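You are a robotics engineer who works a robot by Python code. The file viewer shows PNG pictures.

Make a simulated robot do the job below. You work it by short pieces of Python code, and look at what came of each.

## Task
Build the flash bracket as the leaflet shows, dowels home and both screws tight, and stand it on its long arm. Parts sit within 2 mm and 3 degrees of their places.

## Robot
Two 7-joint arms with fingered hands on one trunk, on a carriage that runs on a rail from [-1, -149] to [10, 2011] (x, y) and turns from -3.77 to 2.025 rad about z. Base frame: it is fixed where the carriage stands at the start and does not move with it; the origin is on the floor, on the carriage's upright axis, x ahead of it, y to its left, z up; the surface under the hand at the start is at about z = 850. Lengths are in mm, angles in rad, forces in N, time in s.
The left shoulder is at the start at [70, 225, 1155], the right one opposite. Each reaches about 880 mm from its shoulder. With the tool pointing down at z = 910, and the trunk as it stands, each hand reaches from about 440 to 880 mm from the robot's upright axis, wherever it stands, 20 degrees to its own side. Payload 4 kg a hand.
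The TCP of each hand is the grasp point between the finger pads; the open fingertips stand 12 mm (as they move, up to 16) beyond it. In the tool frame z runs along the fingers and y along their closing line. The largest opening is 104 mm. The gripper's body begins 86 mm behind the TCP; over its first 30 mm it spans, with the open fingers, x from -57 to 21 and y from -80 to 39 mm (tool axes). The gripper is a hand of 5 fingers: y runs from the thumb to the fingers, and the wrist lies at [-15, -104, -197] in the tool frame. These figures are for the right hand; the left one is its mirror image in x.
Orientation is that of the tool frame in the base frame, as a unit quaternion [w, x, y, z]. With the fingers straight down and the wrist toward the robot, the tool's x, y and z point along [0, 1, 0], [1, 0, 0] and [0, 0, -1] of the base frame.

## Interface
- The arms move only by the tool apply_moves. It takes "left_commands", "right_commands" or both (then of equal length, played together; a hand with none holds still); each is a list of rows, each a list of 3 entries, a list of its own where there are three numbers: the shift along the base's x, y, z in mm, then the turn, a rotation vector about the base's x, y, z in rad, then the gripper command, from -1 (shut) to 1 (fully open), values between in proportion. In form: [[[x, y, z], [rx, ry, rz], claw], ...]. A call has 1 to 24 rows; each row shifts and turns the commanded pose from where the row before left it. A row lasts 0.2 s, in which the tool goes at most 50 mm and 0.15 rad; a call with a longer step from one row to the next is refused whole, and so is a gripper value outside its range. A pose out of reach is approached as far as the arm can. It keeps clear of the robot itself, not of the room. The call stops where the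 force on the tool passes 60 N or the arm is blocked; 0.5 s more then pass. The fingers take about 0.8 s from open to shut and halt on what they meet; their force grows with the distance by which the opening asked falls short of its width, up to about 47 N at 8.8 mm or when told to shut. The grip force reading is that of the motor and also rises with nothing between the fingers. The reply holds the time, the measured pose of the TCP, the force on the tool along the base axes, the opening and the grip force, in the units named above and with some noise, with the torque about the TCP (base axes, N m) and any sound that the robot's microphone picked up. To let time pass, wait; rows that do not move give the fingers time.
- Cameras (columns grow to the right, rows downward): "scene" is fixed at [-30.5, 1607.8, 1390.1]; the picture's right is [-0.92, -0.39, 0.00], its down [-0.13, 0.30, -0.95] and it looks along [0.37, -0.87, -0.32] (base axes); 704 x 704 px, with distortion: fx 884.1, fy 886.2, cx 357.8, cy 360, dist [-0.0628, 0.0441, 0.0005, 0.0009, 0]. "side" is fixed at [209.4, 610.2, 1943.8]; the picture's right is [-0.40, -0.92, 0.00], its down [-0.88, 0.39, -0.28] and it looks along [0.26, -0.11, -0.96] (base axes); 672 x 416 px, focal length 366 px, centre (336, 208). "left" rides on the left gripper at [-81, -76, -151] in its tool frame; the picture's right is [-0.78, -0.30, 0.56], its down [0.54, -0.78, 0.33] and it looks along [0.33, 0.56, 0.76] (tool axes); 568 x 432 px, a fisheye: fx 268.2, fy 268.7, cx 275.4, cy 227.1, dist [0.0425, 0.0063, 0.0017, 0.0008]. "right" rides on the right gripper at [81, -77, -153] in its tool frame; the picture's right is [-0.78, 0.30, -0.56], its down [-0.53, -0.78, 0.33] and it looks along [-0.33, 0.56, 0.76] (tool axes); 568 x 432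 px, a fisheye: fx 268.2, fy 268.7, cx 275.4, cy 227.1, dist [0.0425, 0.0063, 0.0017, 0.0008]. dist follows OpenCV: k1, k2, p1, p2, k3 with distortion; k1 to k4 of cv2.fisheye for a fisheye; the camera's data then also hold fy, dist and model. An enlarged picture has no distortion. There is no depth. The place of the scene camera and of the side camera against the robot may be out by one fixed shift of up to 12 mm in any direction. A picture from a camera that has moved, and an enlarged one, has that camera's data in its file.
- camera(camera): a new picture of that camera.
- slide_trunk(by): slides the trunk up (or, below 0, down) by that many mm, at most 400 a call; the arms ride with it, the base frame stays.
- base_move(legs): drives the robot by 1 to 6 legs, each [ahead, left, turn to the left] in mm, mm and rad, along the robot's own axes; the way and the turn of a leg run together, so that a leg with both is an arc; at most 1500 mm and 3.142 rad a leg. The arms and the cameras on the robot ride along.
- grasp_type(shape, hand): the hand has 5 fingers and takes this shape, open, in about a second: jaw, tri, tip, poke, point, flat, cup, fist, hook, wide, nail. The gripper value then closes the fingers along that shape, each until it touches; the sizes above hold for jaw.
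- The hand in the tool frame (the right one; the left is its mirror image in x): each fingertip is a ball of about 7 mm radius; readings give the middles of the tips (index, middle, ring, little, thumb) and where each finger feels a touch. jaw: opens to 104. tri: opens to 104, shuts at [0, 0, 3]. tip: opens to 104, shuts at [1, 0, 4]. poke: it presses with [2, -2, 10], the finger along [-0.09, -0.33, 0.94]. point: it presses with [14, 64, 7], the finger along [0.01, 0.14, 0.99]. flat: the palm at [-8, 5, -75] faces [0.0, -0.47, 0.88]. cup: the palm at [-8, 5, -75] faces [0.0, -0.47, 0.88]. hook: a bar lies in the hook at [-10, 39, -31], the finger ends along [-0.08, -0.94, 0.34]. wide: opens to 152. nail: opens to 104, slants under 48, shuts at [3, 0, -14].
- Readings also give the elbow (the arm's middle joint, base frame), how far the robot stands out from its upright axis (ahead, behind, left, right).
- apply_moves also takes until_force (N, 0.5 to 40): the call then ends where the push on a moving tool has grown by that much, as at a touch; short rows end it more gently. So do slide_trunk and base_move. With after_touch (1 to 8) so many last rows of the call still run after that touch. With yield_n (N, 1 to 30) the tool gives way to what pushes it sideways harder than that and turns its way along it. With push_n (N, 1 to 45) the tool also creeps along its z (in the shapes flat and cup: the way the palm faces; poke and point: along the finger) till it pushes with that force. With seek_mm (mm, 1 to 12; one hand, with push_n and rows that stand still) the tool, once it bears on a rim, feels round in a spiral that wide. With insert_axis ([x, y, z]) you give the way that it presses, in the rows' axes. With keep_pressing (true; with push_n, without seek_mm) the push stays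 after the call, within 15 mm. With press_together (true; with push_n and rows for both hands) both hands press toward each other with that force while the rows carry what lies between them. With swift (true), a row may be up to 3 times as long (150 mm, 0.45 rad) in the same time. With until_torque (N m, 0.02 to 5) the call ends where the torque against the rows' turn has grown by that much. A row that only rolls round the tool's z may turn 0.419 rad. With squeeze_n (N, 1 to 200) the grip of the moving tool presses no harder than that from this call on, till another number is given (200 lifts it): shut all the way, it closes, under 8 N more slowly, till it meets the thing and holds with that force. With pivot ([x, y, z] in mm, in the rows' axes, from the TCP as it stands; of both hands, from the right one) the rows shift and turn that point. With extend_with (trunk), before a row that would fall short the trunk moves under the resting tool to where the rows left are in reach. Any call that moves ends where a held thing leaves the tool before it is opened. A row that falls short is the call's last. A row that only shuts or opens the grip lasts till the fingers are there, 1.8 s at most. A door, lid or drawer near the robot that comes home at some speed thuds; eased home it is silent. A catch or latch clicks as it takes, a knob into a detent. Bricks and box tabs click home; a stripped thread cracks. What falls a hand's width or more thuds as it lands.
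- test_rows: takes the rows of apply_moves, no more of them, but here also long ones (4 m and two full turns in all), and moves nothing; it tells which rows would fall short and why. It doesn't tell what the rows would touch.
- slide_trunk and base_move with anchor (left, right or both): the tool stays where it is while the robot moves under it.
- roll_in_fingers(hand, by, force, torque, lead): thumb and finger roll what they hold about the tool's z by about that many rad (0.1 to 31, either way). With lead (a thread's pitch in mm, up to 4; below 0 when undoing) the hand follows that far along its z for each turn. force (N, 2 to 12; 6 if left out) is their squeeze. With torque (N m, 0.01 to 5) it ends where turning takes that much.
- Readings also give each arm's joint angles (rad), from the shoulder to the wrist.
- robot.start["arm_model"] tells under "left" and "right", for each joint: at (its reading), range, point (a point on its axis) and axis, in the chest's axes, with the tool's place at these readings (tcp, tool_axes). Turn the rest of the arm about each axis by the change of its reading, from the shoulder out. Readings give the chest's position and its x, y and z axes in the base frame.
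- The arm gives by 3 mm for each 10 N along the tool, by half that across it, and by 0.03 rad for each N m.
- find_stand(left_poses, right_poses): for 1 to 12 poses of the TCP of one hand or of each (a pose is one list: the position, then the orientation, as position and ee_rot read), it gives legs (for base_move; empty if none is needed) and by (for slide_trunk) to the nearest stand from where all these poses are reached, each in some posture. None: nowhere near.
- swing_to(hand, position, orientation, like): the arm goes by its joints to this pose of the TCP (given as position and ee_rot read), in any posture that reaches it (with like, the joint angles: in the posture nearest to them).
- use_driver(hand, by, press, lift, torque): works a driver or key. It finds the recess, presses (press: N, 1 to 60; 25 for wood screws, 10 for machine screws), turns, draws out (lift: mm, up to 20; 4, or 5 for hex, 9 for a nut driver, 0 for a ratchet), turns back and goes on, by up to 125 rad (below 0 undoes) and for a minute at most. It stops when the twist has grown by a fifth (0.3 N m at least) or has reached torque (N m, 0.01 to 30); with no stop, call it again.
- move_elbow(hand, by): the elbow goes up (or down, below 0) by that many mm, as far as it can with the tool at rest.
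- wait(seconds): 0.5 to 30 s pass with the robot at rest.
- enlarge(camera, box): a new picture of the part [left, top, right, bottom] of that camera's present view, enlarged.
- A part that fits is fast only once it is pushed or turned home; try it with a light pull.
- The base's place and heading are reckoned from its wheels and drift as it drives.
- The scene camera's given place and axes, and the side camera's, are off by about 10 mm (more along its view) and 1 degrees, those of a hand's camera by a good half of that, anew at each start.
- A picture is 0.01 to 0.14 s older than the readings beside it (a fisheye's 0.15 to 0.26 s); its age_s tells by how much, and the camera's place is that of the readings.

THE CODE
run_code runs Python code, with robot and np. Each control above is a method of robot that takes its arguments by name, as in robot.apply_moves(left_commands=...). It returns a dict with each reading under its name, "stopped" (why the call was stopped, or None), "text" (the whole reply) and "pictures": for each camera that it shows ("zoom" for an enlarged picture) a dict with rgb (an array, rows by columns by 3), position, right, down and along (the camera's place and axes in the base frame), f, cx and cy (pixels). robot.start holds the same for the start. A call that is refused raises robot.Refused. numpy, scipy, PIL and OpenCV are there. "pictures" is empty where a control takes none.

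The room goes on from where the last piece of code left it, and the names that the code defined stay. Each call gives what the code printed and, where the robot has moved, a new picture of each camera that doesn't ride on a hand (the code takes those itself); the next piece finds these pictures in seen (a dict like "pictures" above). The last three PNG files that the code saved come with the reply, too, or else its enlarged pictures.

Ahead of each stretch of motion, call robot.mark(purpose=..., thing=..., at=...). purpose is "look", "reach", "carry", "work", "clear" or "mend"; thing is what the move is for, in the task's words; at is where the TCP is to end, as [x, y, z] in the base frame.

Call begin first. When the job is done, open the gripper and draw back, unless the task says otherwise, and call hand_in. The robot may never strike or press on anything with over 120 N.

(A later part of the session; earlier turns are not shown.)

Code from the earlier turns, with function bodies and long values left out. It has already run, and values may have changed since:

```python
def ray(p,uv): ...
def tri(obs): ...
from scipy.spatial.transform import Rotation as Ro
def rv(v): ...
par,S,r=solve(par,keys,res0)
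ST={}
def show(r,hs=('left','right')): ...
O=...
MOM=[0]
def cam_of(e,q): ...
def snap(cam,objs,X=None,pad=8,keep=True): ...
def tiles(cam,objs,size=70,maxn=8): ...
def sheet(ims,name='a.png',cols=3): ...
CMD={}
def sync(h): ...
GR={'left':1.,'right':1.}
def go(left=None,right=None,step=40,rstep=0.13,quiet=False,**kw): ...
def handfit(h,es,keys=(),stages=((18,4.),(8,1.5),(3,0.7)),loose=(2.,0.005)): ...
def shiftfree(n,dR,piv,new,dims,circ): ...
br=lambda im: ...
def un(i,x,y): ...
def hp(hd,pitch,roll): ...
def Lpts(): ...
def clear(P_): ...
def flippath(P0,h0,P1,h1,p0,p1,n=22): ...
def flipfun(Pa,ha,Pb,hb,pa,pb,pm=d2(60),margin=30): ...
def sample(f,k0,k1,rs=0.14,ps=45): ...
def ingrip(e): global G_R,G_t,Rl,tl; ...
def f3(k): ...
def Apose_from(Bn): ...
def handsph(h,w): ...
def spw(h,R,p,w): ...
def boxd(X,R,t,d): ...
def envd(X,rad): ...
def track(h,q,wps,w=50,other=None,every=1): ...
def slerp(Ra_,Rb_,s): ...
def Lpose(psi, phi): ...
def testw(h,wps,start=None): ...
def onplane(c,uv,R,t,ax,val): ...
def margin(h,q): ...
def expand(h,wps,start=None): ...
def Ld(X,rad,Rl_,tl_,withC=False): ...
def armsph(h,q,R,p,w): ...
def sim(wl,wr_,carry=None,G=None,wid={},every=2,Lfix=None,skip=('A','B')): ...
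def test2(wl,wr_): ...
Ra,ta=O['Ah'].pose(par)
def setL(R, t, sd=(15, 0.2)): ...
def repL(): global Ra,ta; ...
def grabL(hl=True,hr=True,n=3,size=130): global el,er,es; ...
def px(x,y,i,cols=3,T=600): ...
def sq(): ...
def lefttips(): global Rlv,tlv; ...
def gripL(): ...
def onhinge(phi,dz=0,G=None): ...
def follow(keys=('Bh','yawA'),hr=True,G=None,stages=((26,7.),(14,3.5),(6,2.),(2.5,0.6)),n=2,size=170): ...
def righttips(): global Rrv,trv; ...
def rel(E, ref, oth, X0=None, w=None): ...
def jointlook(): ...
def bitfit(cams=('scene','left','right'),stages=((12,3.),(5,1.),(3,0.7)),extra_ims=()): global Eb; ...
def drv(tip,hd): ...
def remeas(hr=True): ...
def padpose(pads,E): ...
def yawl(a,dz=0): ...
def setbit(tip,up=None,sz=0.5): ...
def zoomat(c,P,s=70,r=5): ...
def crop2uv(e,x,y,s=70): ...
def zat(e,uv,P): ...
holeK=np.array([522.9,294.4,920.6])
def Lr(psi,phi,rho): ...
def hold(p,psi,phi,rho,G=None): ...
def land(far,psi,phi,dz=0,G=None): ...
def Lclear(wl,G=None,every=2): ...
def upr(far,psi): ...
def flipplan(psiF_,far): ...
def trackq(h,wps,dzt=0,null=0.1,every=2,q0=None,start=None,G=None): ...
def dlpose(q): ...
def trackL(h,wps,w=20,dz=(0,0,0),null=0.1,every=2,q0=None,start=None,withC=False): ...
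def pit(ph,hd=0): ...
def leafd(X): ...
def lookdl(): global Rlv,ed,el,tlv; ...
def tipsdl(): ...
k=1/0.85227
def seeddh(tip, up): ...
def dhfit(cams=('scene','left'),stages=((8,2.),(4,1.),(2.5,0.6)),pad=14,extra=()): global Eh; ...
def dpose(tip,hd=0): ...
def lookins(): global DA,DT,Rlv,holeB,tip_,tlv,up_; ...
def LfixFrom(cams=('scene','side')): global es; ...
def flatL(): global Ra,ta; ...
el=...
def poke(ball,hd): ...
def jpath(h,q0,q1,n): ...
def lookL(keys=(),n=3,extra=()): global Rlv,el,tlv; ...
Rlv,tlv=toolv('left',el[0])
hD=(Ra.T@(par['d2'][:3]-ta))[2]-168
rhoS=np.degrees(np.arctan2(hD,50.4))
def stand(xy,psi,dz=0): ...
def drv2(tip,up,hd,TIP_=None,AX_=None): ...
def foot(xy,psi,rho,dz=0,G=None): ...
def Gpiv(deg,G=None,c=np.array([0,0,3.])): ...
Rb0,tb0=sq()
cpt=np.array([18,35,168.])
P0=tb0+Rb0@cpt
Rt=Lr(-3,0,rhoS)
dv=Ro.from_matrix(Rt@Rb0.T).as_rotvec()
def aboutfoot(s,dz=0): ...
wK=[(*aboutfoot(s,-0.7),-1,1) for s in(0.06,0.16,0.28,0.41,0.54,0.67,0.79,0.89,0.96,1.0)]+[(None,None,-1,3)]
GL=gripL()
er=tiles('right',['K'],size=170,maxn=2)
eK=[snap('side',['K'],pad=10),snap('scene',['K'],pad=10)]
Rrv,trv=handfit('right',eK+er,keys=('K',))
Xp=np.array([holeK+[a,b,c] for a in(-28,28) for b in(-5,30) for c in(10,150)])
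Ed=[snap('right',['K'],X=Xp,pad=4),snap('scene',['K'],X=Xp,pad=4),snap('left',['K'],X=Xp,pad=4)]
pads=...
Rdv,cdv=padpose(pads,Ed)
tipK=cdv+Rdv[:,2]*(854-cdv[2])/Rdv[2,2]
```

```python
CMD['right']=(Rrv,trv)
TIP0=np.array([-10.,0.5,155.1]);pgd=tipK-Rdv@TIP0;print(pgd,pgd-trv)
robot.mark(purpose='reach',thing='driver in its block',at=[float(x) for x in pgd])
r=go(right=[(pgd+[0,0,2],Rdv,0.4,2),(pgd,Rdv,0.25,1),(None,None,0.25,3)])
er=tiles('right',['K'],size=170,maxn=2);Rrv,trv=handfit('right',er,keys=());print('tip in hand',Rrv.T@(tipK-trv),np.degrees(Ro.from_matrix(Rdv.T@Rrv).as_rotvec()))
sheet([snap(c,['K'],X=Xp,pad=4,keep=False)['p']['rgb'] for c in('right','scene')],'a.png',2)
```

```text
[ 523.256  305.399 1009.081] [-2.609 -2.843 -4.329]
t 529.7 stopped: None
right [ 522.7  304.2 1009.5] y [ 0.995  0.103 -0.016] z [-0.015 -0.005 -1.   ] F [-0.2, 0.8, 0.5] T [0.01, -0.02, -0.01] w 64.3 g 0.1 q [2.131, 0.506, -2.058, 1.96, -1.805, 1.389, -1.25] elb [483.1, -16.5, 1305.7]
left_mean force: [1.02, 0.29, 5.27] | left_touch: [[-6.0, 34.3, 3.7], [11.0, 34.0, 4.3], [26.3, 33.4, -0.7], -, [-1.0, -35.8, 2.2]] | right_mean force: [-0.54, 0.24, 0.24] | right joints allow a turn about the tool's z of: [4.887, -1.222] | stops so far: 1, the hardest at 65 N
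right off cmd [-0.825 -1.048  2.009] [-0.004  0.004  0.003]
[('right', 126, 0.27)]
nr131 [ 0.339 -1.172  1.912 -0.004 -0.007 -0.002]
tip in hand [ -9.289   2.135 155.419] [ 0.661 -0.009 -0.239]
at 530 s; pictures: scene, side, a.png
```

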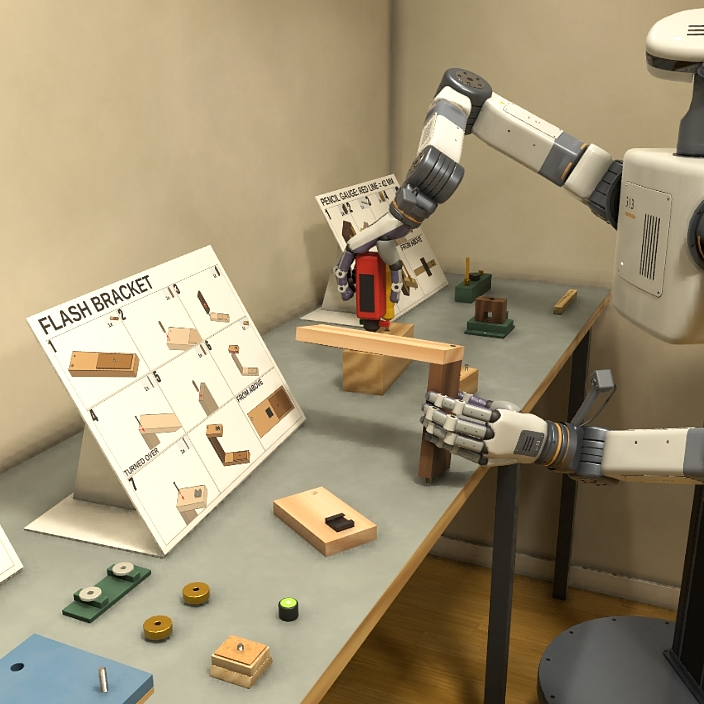

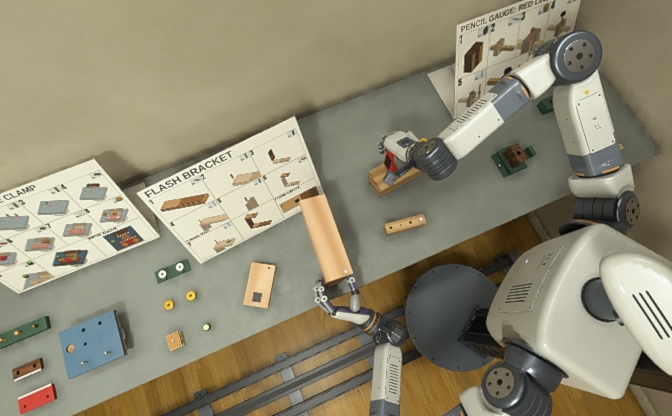

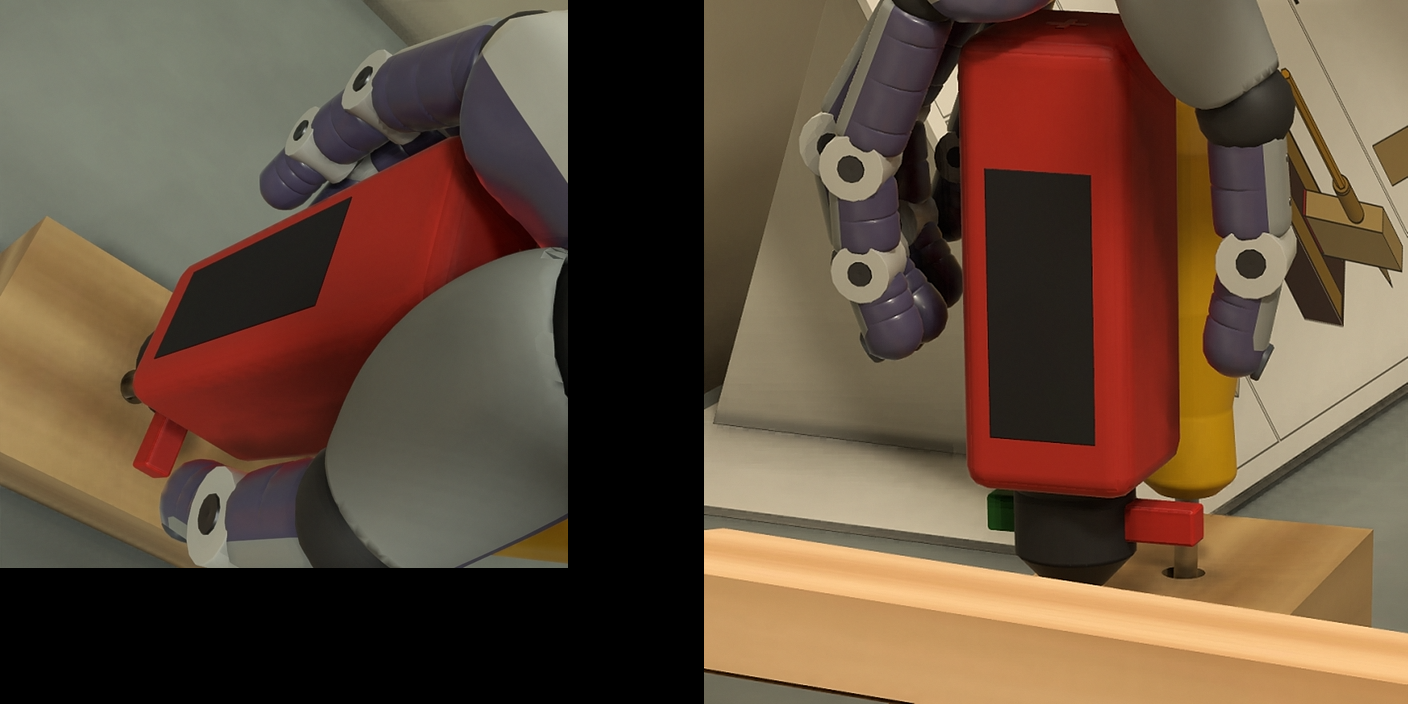

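```python
GR['right']=-1
r=go(right=[(None,None,-1,1),(None,None,-1,1)],squeeze_n=7)
r=go(right=[(None,None,-1,3)],squeeze_n=200);print(ST['right_fingertips'],ST['right_touch'])
er=tiles('right',['K'],size=170,maxn=2);Rrv,trv=handfit('right',er,keys=())
TIP=Rrv.T@(tipK-trv);AX=Rrv.T@(-Rdv[:,2]);print(TIP,AX)
e=snap('left',['Ah'],X=np.array([ta+Ra@[9+a,18+b,0] for a in(-6,6) for b in(-6,6)]),pad=3,keep=False)
e2=snap('side',['Ah'],X=np.array([ta+Ra@[9+a,18+b,0] for a in(-6,6) for b in(-6,6)]),pad=2,keep=False)
e3=snap('scene',['Ah'],X=np.array([ta+Ra@[9+a,18+b,0] for a in(-6,6) for b in(-6,6)]),pad=2,keep=False)
sheet([x['p']['rgb'] for x in(e,e2,e3)],'a.png',3)
```

```text
t 531.8 stopped: None
right [ 522.9  304.2 1009.8] y [ 0.995  0.103 -0.013] z [-0.012 -0.005 -1.   ] F [1.7, -0.5, 1.0] T [0.0, -0.09, 0.03] w 35.3 g 7.0 q [2.131, 0.504, -2.058, 1.96, -1.806, 1.391, -1.25] elb [483.3, -20.5, 1306.5]
left_mean force: [1.01, -0.05, 5.39] | left_touch: [[-5.9, 34.0, 4.4], [11.1, 33.2, 4.1], [25.7, 33.0, 0.6], -, [-1.3, -35.7, 1.9]] | right_mean force: [0.28, -0.07, 0.17] | right_touch: [[6.2, 20.0, 4.4], [-10.5, 19.4, 4.2], [-26.7, 18.4, 0.7], -, [-0.3, -22.6, 2.9]] | right joints allow a turn about the tool's z of: [4.887, -1.222] | stops so far: 1, the hardest at 65 N
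right off cmd [ 0.135 -1.022  0.904] [-0.004 -0.001  0.003]
t 532.7 stopped: None
right [ 522.6  304.3 1009.6] y [ 0.995  0.103 -0.016] z [-0.015 -0.005 -1.   ] F [-0.4, -0.6, 0.3] T [0.02, -0.03, 0.05] w 26.4 g 46.9 q [2.131, 0.506, -2.058, 1.96, -1.805, 1.389, -1.25] elb [483.1, -18.3, 1307.5]
left_mean force: [0.99, -0.19, 5.56] | left_touch: [[-5.8, 34.4, 3.3], [11.0, 34.2, 4.2], [26.3, 33.1, -0.9], -, [-1.6, -35.8, 2.0]] | right_mean force: [0.39, -0.07, -0.34] | right_touch: [[5.2, 22.5, 3.6], [-11.8, 19.0, 3.3], [-26.8, 17.8, 0.2], -, [1.8, -20.8, 2.6]] | right joints allow a turn about the tool's z of: [4.887, -1.222] | stops so far: 1, the hardest at 65 N
right off cmd [ 0.533 -1.519  1.274] [-0.005  0.002  0.002]
[[3.8, 25.0, 3.5], [-11.2, 23.6, 3.3], [-28.5, 21.0, 0.2], [-43.3, 18.7, -12.5], [3.3, -24.7, 2.7]] [[5.2, 22.5, 3.6], [-11.8, 19.0, 3.3], [-26.8, 17.8, 0.2], None, [1.8, -20.8, 2.6]]
[('right', 129, 0.21)]
nr133 [-0.226 -0.648  0.328 -0.004 -0.008 -0.003]
[ -9.333   2.096 155.353] [-0.001 -0.011 -1.   ]
sheet scale 0.8522727272727273
at 533 s; pictures: scene, side, a.png
```

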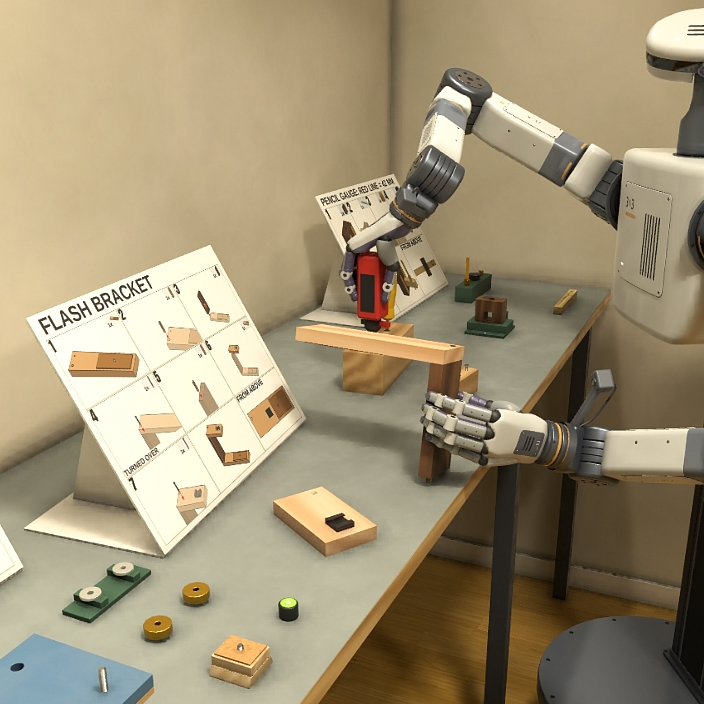

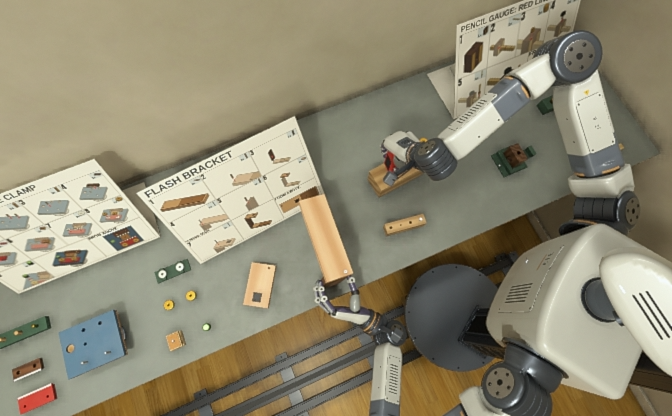

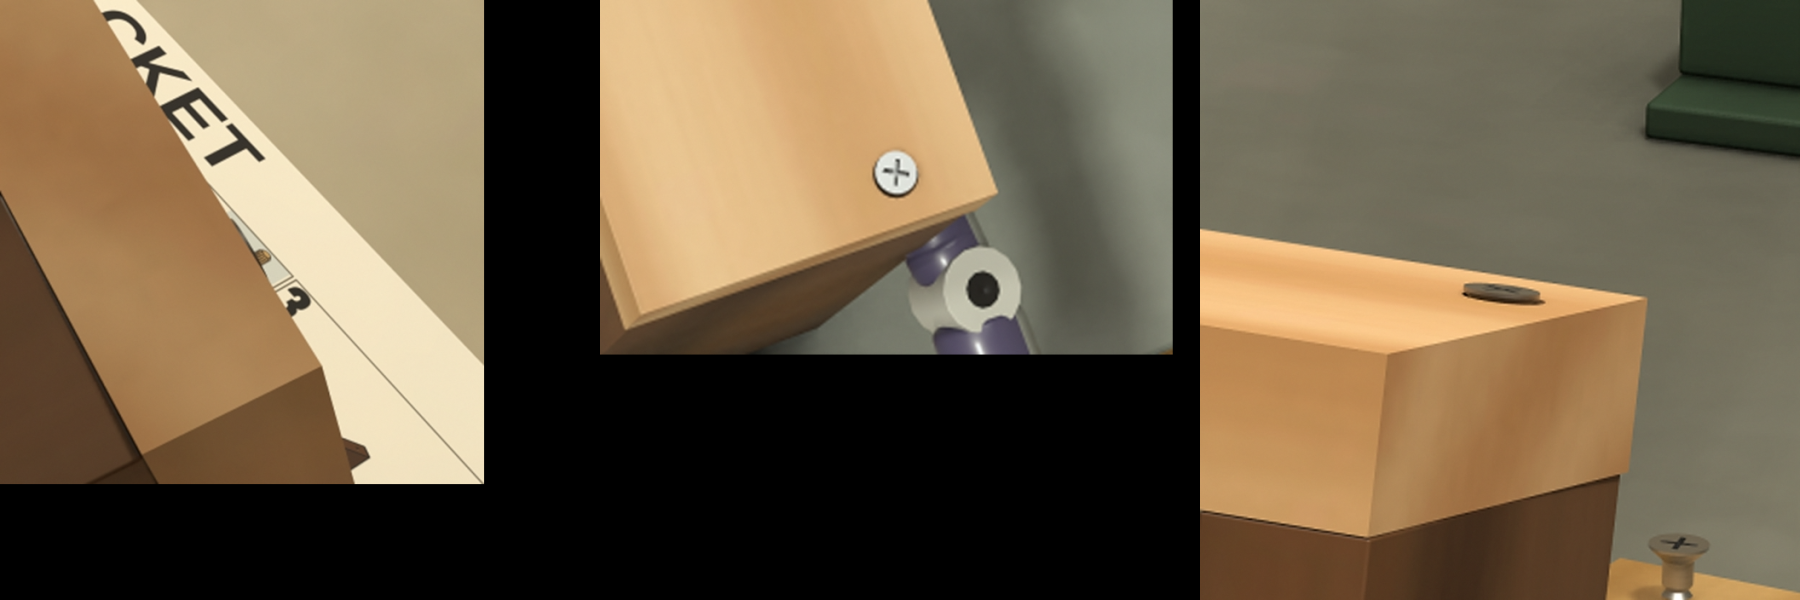

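```python
def headL(h=0.8): return ta+Ra@[9,18,-h],-Ra[:,2]
hd1,up1=headL()
c2=cam_of(e2,par);pp_=[onplane(c2,np.array([[(x-600)*k,y*k]]),hd1,up1) for x,y in((897.5,159),(896.5,186),(883,171),(910,176))] if False else None
def planept(c,uv,P,n):
    d=ray(c,np.array([uv],float))[0];return c['position']+d*((P-c['position'])@n)/(d@n)
pp_=[planept(c2,[(x-600)*k,y*k],hd1,up1) for x,y in((897.5,159),(896.5,186),(883,171),(910,176))]
for a,b in((0,1),(2,3)): d=pp_[a]-pp_[b];print('recess arm',np.degrees(np.arctan2(d[1],d[0]))%90)
print('head',hd1,np.mean(pp_,0),up1)
CMD['right']=(Rrv,trv);upz=np.array([0,0,1.])
upm=(up1+upz)/np.linalg.norm(up1+upz)
wr=[(trv-Rdv[:,2]*80,None,-1,3),(*drv2([480,345,1005],upz,18),-1,3),(*drv2([385,465,1052],upm,42),-1,5),(*drv2(hd1+up1*25,up1,55),-1,4),(None,None,-1,4)]
test2(None,wr);_=sim(None,wr,wid={'left':70,'right':42},every=4,skip=('driver',))
robot.mark(purpose='mend',thing='driver, to the first screw to retighten it',at=[float(x) for x in drv2(hd1+up1*5,up1,55)[0]])
r=go(right=wr)
follow();righttips();hd1,up1=headL();setbit(trv+Rrv@TIP,Rrv@AX)
bitfit(stages=((20,5.),(10,3.),(5,1.),(3,0.7)));Rb_,tb_=O['bit'].pose(par);print('TIP',Rrv.T@(tb_-trv),'AX',Rrv.T@Rb_[:,2])
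X=np.array([tb_+[a,b,c] for a in(-5,5) for b in(-5,5) for c in(-25,12)])
E3=[snap(c,['bit'],X=X,pad=3,keep=False) for c in('right','left','scene')];sheet([x['p']['rgb'] for x in E3],'b.png',3)
```

```text
recess arm 63.53295735947701
recess arm 56.88199227837043
head [ 300.555  543.321 1019.93 ] [ 302.246  542.477 1019.789] [-0.014 -0.193  0.981]
19 rows: every row is in reach
4 hands 305 Lmin z 0.0
    r [ 508.  321. 1113.] [ 2.28  0.49 -1.93  1.85 -1.6   1.47 -1.47] e0 elb [ 458.  -26. 1346.] L (193, 287) {}
8 hands 276 Lmin z 0.0
    r [ 437.  395. 1179.] [ 2.32  0.33 -1.77  1.73 -1.52  1.42 -1.67] e0 elb [ 435.   17. 1371.] L (180, 243) {}
12 hands 248 Lmin z 0.0
    r [ 355.  471. 1205.] [ 2.3   0.17 -1.65  1.65 -1.53  1.29 -1.8 ] e0 elb [ 414.   69. 1376.] L (181, 208) {}
16 hands 211 Lmin z 0.0
    r [ 290.  514. 1198.] [ 2.29  0.05 -1.61  1.65 -1.6   1.18 -1.77] e0 elb [ 396.  104. 1375.] L (168, 186) {}
19 hands 211 Lmin z 0.0
    r [ 290.  514. 1198.] [ 2.29  0.05 -1.61  1.65 -1.6   1.18 -1.77] e0 elb [ 396.  104. 1375.] L (168, 186) {}
t 536.8 stopped: None
right [ 291.3  512.2 1194.6] y [0.57  0.805 0.163] z [ 0.017  0.187 -0.982] F [-0.2, 1.1, -3.2] T [0.03, 0.04, -0.03] w 25.2 g 47.4 q [2.281, 0.059, -1.611, 1.665, -1.628, 1.18, -1.758] elb [399.7, 99.4, 1371.8]
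left_mean force: [0.68, -1.1, 6.65] | left_touch: [[-6.2, 34.1, 3.6], [10.8, 33.7, 3.8], [27.0, 33.4, 1.4], [42.6, 33.0, -16.1], [0.2, -35.3, 1.9]] | right_mean force: [0.1, -0.02, -3.14] | right_touch: [[6.0, 19.7, 4.4], [-11.1, 20.0, 4.0], [-26.8, 19.0, 0.0], -, [-2.0, -21.8, 3.2]] | right joints allow a turn about the tool's z of: [0.873, -0.873] | stops so far: 1, the hardest at 65 N
right off cmd [ 1.061 -1.952 -2.482] [ 0.005 -0.006 -0.002]
[('scene', 370, 0.11), ('side', 309, 0.31), ('left', 97, 0.35), ('left', 99, 0.06), ('right', 150, 0.22)]
yaw [0.878] gap [-0.021] ta [ 294.143  560.633 1022.191] phi 0.4605493447644719 psi -4.296539732339426 v_z -0.20089364404473853
 far [array([ 516.2,  582.3, 1009.9]), array([511.1, 513.9, 995.8])] Bend [array([315.8, 627.3, 864.5]), array([310.7, 558.9, 850.4]), array([297.9, 628.6, 864.7]), array([292.8, 560.2, 850.6])]
left in L [ 7.876 -0.074 67.255] rot vs plan [ -1.311 -13.023   1.184]
[[  9.508 -37.694  59.518]
 [ 13.592 -38.907  76.82 ]
 [ 13.299 -37.876  92.311]
 [  4.59  -40.683 110.375]
 [ 11.674  39.334  68.132]]
[array([  9.1, -34.1,  59.8]), array([ 13.2, -34.1,  76.3]), array([ 14.5, -34.1,  92.6]), array([  1. , -33.7, 111.8]), array([10.7, 35.2, 67.7])]
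sheet scale 0.8522727272727273
right in A [  -0.119   12.921 -179.499] [[   6.898  -10.572 -175.441]
 [  21.637   -1.716 -175.958]
 [ -11.481   36.656 -176.719]]
[('scene', 31, 0.82), ('left', 32, 1.39), ('right', 10, 1.74)]
[ 303.473  535.876 1042.372    0.203   -0.022   -0.   ] [0.142 0.163 0.499 0.002 0.003 0.   ] axis [-0.022 -0.201  0.979]
sheet scale 0.8522727272727273
TIP [-10.907   0.577 154.969] AX [-0.    -0.012 -1.   ]
sheet scale 0.8522727272727273
at 537 s; pictures: scene, side, a.png, b.png
```

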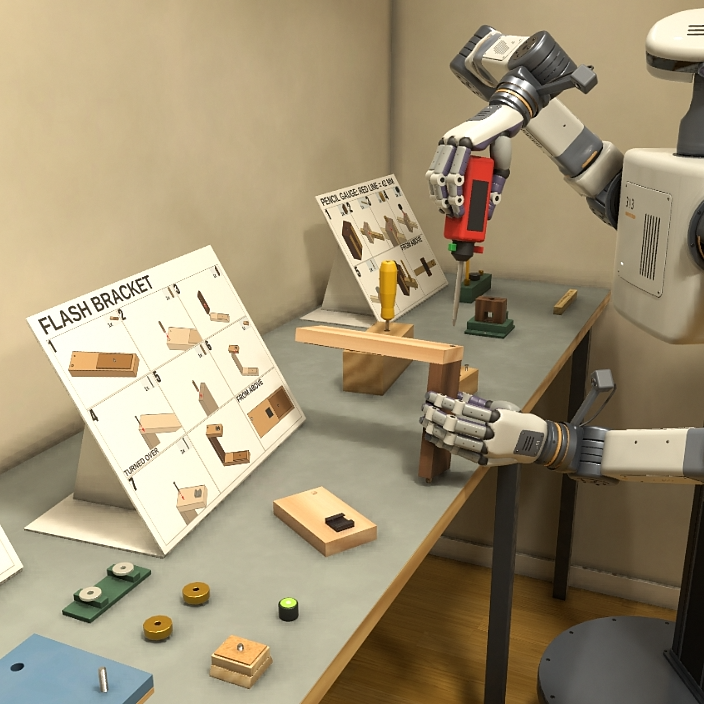

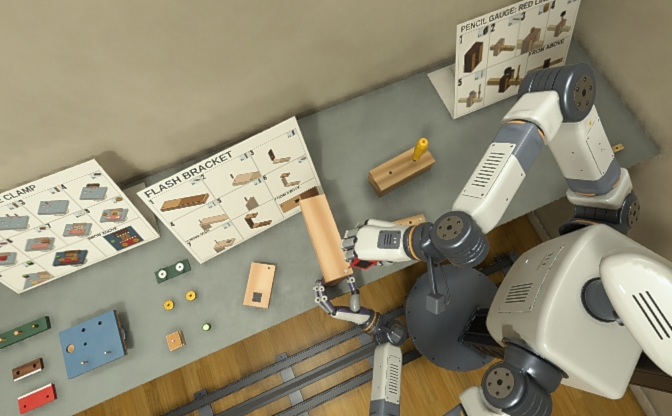

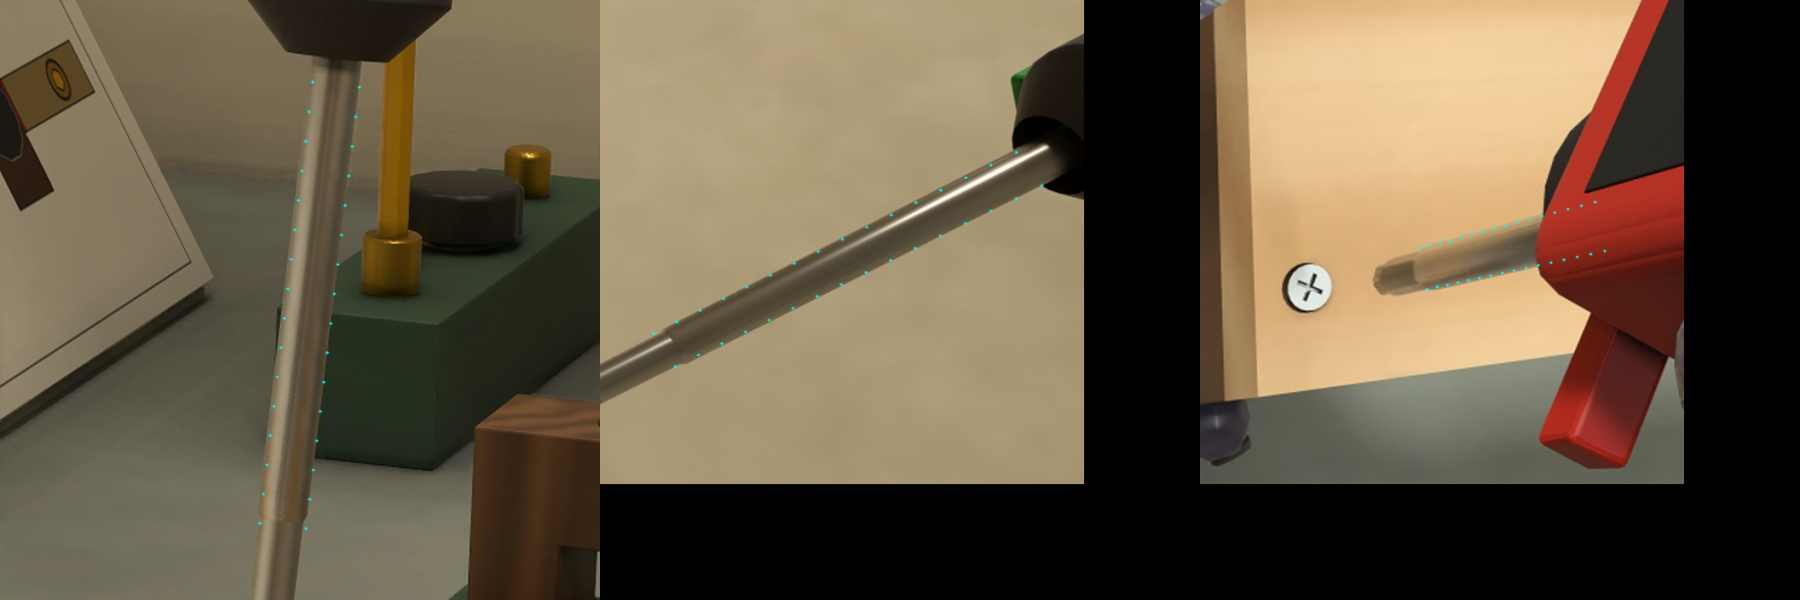

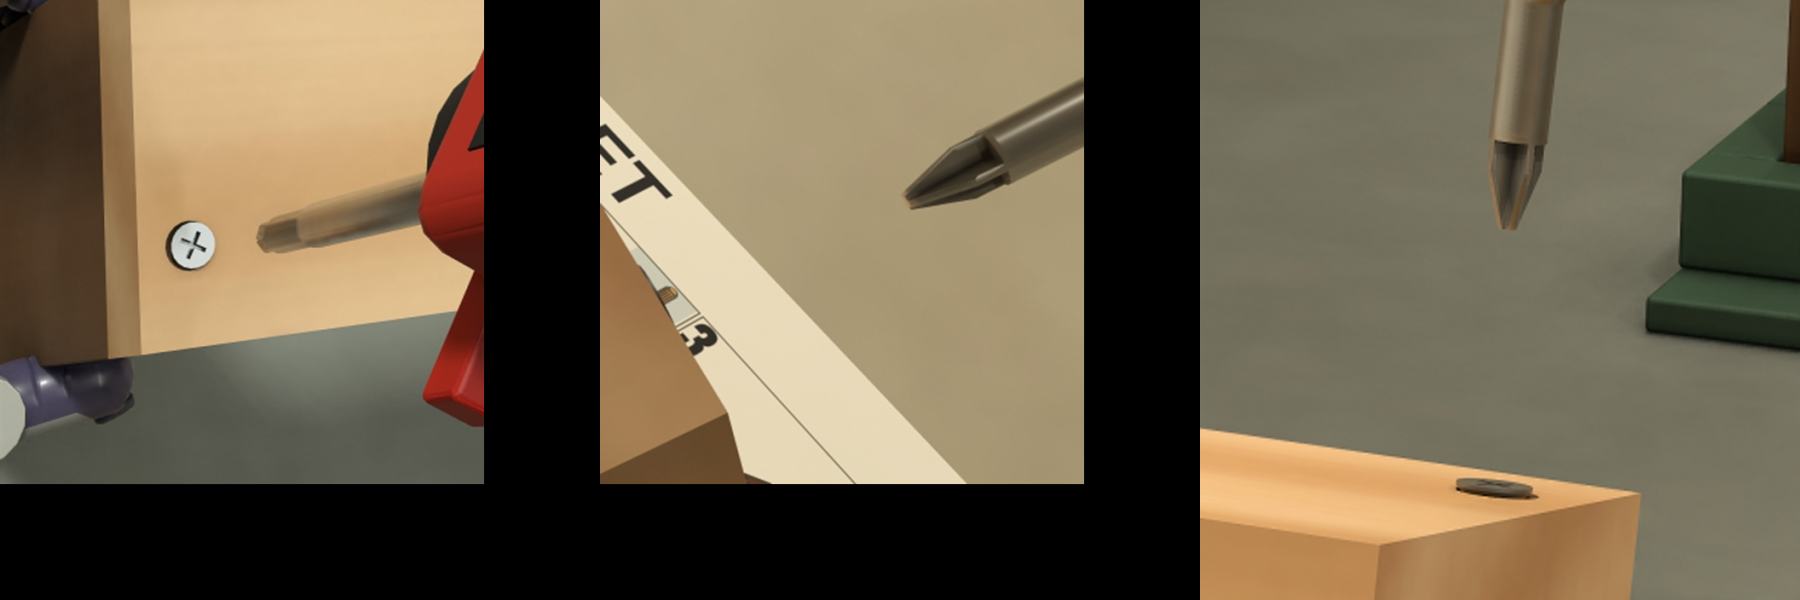

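```python
cR,cL,cS=[cam_of(e,par) for e in E3]
hd1,res=tri([(cR,np.array([193*k,245*k])),(cS,np.array([294.5*k,484.5*k]))]);print('head',hd1,res,'in A',Ra.T@(hd1-ta))
tp,res=tri([(cL,np.array([309*k,201*k])),(cS,np.array([309*k,229*k]))]);print('tip',tp,res,'fit',tb_)
pp_=[planept(cR,[x*k,y*k],hd1,up1) for x,y in((198,232),(187,258),(181,241),(206,249))]
for a,b in((0,1),(2,3)): d=pp_[a]-pp_[b];print('recess arm',np.degrees(np.arctan2(d[1],d[0]))%90)
print('tip-head in L',Ra.T@(tp-hd1),'axis err',np.degrees(Ra.T@Rb_[:,2]))
```

```text
head [ 302.161  541.926 1019.169] [0.17292397623698683, 0.1729239762368207] in A [ 9.392 18.292 -0.742]
tip [ 303.596  535.056 1044.098] [0.15968552194127977, 0.15968552194109753] fit [ 303.473  535.876 1042.372]
recess arm 57.92352521816615
recess arm 63.8843408293767
tip-head in L [  1.738   1.598 -25.791] axis err [ -0.858   0.079 -57.289]
at 537 s; pictures: none, as the robot has not moved
```

```python
TIP=Rrv.T@(tp-trv);AX=Rrv.T@Rb_[:,2];CMD['right']=(Rrv,trv);print(TIP,AX)
r=go(right=[(*drv2(hd1+up1*5,up1,63),-1,3),(None,None,-1,4)])
X=np.array([hd1+[a,b,c] for a in(-6,6) for b in(-6,6) for c in(0,14)])
er=tiles('right',['Ah','Bh'],size=170,maxn=2);Rrv,trv=handfit('right',er,keys=());print('tip-head by hand',Ra.T@(trv+Rrv@TIP-hd1))
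E3=[snap(c,['bit'],X=X,pad=3,keep=False) for c in('right','left','scene')];sheet([x['p']['rgb'] for x in E3],'b.png',3)
```

```text
[-11.303   0.275 153.12 ] [-0.    -0.012 -1.   ]
t 538.3 stopped: None
right [ 290.2  517.1 1175.9] y [0.455 0.874 0.169] z [-0.001  0.191 -0.982] F [0.2, -0.1, -2.8] T [0.02, 0.0, 0.0] w 25.3 g 47.3 q [2.22, 0.086, -1.611, 1.696, -1.662, 1.091, -1.859] elb [414.2, 101.8, 1356.4]
left_mean force: [1.0, -0.4, 6.87] | left_touch: [[-5.7, 33.6, 3.6], [11.7, 34.3, 3.7], [26.3, 33.5, 1.4], [43.2, 33.2, -16.4], [-0.4, -36.5, 2.3]] | right_mean force: [0.23, -0.2, -3.13] | right_touch: [[6.1, 21.2, 3.8], [-10.8, 19.9, 3.8], [-27.2, 17.7, -0.3], -, [-0.4, -21.9, 2.8]] | right joints allow a turn about the tool's z of: [1.047, -0.698] | stops so far: 1, the hardest at 65 N
right off cmd [-2.506 -0.058  1.192] [ 0.001  0.004 -0.003]
[('right', 138, 0.22)]
nr135 [ 0.079  0.117  0.174  0.002 -0.    -0.   ]
tip-head by hand [-2.927 -0.666 -6.062]
sheet scale 0.8522727272727273
at 538 s; pictures: scene, side, b.png
```

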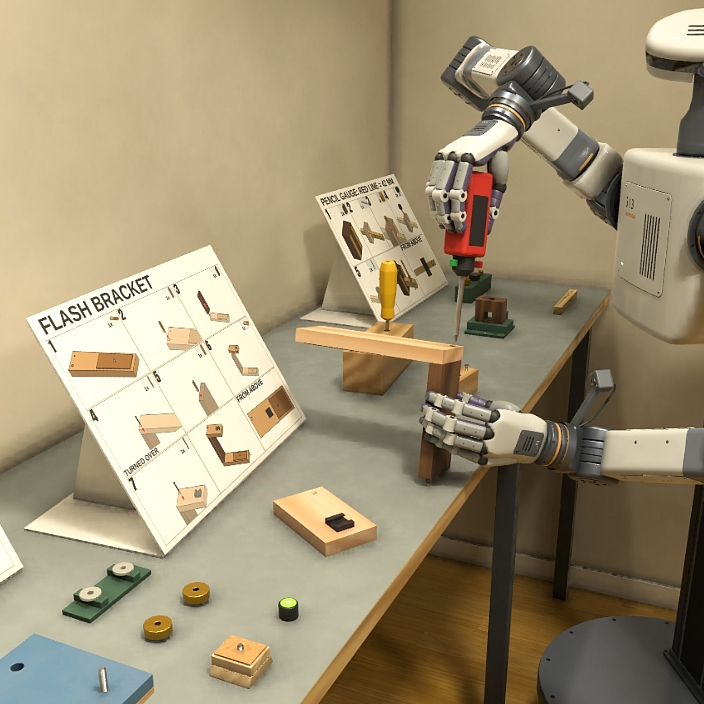

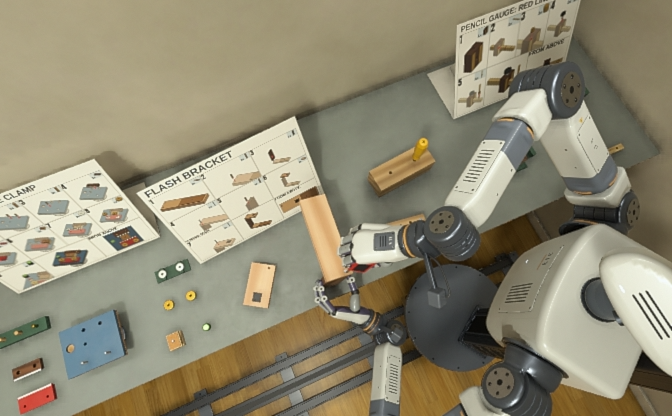

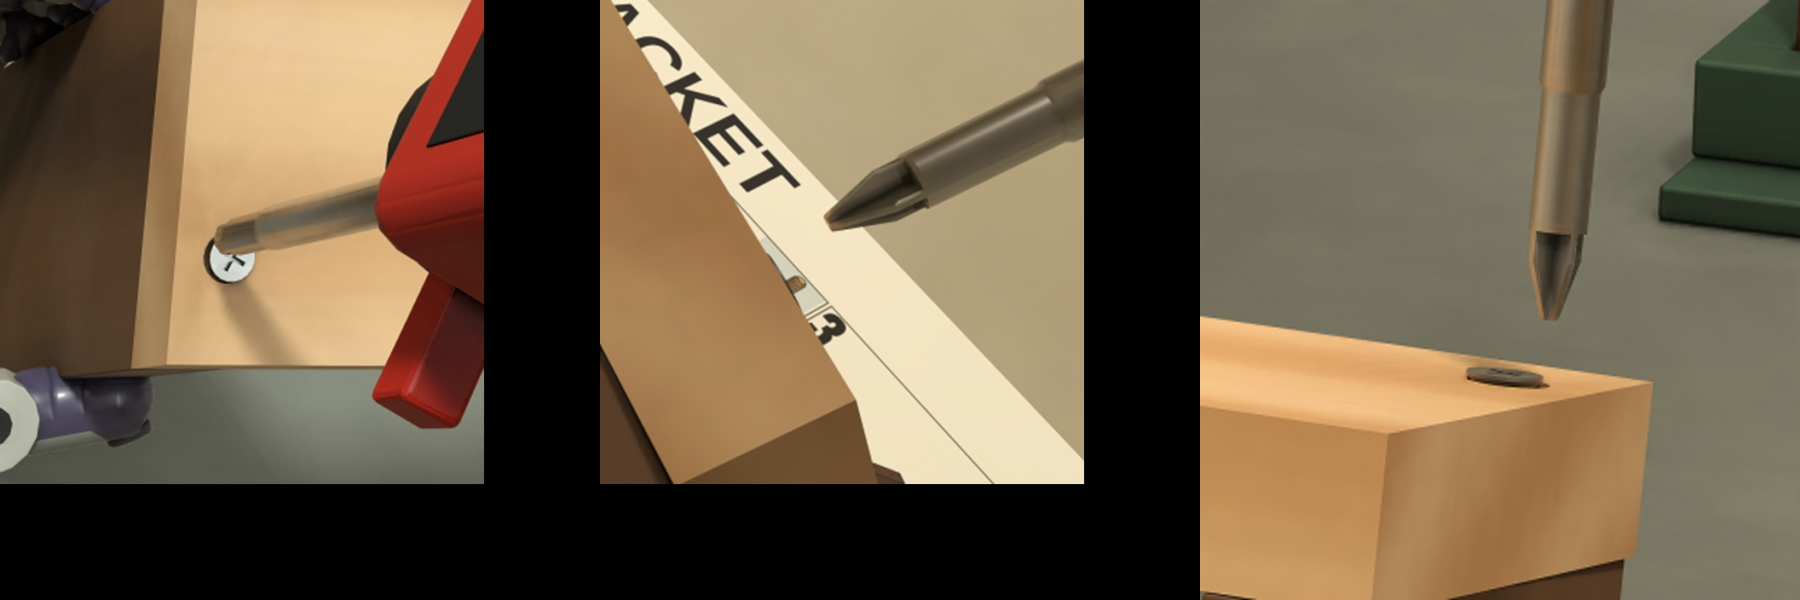

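```python
cR,cL,cS=[cam_of(e,par) for e in E3]
cL=cam_of(dict(E3[1],nu=el[0]['nu']),par)
hd1,res=tri([(cR,np.array([232*k,259*k])),(cS,np.array([305.5*k,373.5*k]))]);print('head',hd1,res)
tp,res=tri([(cL,np.array([229*k,223*k])),(cS,np.array([351*k,319*k]))]);print('tip',tp,res,Ra.T@(tp-hd1))
d=hd1+up1*5-tp;print(d)
CMD['right']=(Rrv,trv)
r=go(right=[(trv+d,None,-1,2),(None,None,-1,4)])
E3=[snap(c,['bit'],X=X,pad=3,keep=False) for c in('right','left','scene')];sheet([x['p']['rgb'] for x in E3],'b.png',3)
```

```text
head [ 302.339  541.828 1019.06 ] [0.09478357985219792, 0.09478357985223272]
tip [ 297.275  543.109 1025.806] [0.003544959213383058, 0.0035449592134624355] [-5.198 -2.234 -6.386]
[ 5.029 -2.285 -1.848]
t 539.6 stopped: None
right [ 295.3  516.2 1174.8] y [0.455 0.874 0.169] z [-0.001  0.191 -0.982] F [-0.1, -1.1, -3.2] T [0.03, 0.02, 0.0] w 25.3 g 46.8 q [2.215, 0.098, -1.614, 1.698, -1.663, 1.089, -1.869] elb [420.5, 97.8, 1358.0]
left_mean force: [1.08, -0.45, 6.75] | left_touch: [[-7.2, 34.1, 3.5], [12.3, 34.4, 3.6], [27.0, 33.2, 1.3], [42.3, 32.6, -15.7], [0.5, -35.7, 1.9]] | right_mean force: [-0.11, -0.29, -3.26] | right_touch: [[5.6, 21.2, 4.4], [-11.0, 19.9, 4.5], [-26.5, 17.8, 0.2], -, [0.0, -22.2, 3.7]] | right joints allow a turn about the tool's z of: [1.047, -0.698] | stops so far: 1, the hardest at 65 N
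right off cmd [0.625 0.158 2.178] [-0.002  0.001 -0.003]
sheet scale 0.8522727272727273
at 540 s; pictures: scene, side, b.png
```

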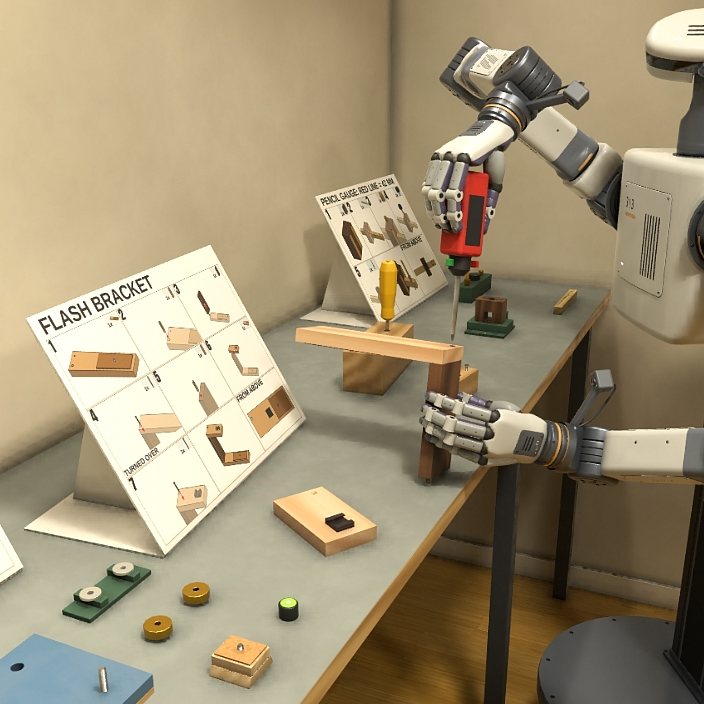

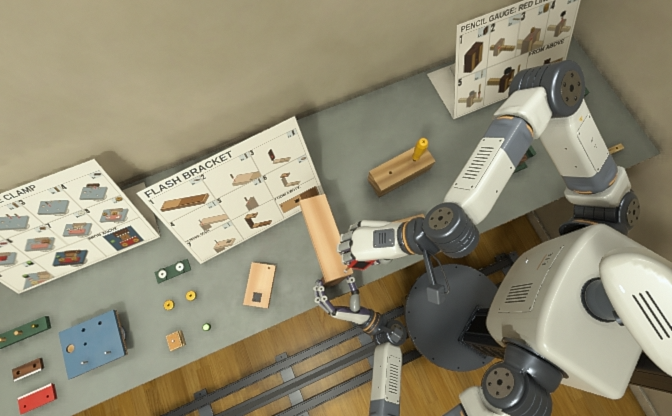

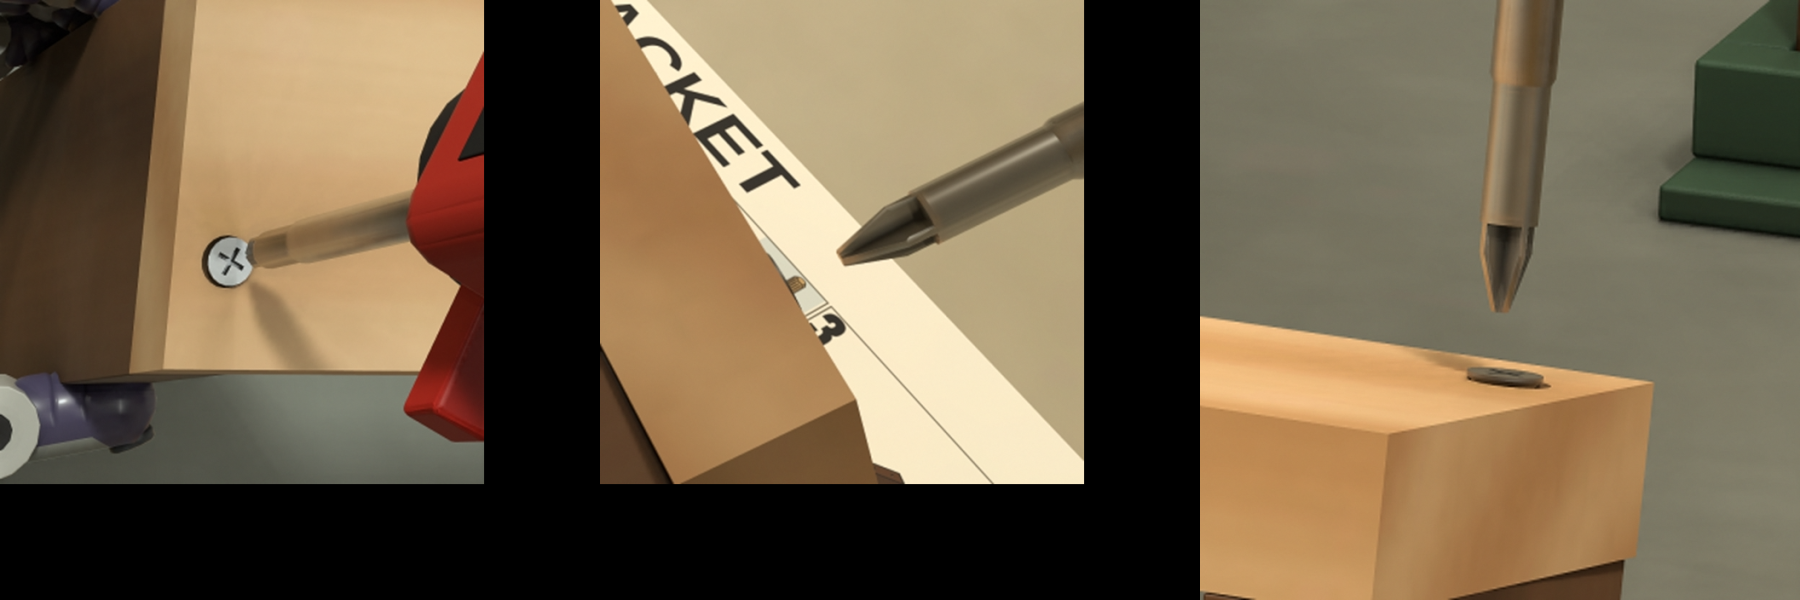

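```python
cR,cL,cS=[cam_of(e,par) for e in E3];cL=cam_of(dict(E3[1],nu=el[0]['nu']),par)
tp,res=tri([(cL,np.array([241*k,258.5*k])),(cS,np.array([300.5*k,311*k]))]);off=Ra.T@(tp-hd1);print('tip',tp,res,off)
if np.hypot(*off[:2])<1.4:
    robot.mark(purpose='work',thing='first screw, retightened',at=[float(x) for x in CMD['right'][1]-up1*9])
    r=robot.use_driver(hand='right',by=125,press=25,lift=4);MOM[0]+=1
    show(r);sync('right');print(ST['right_fingertips'])
    E3=[snap(c,['bit'],X=X,pad=3,keep=False) for c in('right','left','scene')];sheet([x['p']['rgb'] for x in E3],'b.png',3)
```

```text
tip [ 303.12   541.489 1025.44 ] [0.009516503493788058, 0.009516503493999283] [ 0.753 -1.008 -6.312]
t 562.9 stopped: the bit climbs out: the screw is home, or wants a harder push
left [301.1 574.  954.7] y [0.04  0.975 0.217] z [ 0.972 -0.089  0.219] F [1.1, -0.8, 5.5] T [0.18, 0.06, -0.11] w 48.7 g 46.5 q [0.503, 1.1, -1.372, 2.128, 1.854, 1.316, 0.45] elb [-147.2, 642.2, 1005.3]
right [ 308.8  516.7 1165.3] y [0.439 0.883 0.166] z [-0.061  0.214 -0.975] F [0.3, -0.5, -1.4] T [0.01, 0.06, 0.01] w 24.8 g 46.7 q [2.149, 0.148, -1.607, 1.712, -1.682, 1.035, -1.901] elb [437.2, 94.4, 1335.6]
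left_touch: [[-5.5, 34.8, 3.6], [10.9, 33.7, 3.8], [26.7, 33.5, -0.6], [42.7, 33.8, -14.9], [-0.2, -36.2, 2.4]] | right_touch: [[8.8, 12.7, 2.6], [-10.1, 19.1, 4.1], [-26.7, 23.7, -0.5], -, [-12.8, -23.8, 1.3]] | stops so far: 1, the hardest at 65 N | turned: 0.0 | stopped: the bit climbs out: the screw is home, or wants a harder push
[[10.2, 17.1, 3.5], [-8.3, 23.3, 4.0], [-28.0, 28.2, -0.1], [-42.3, 18.0, -12.0], [-13.7, -27.6, 0.2]]
sheet scale 0.8522727272727273
at 563 s; pictures: scene, side, b.png
```

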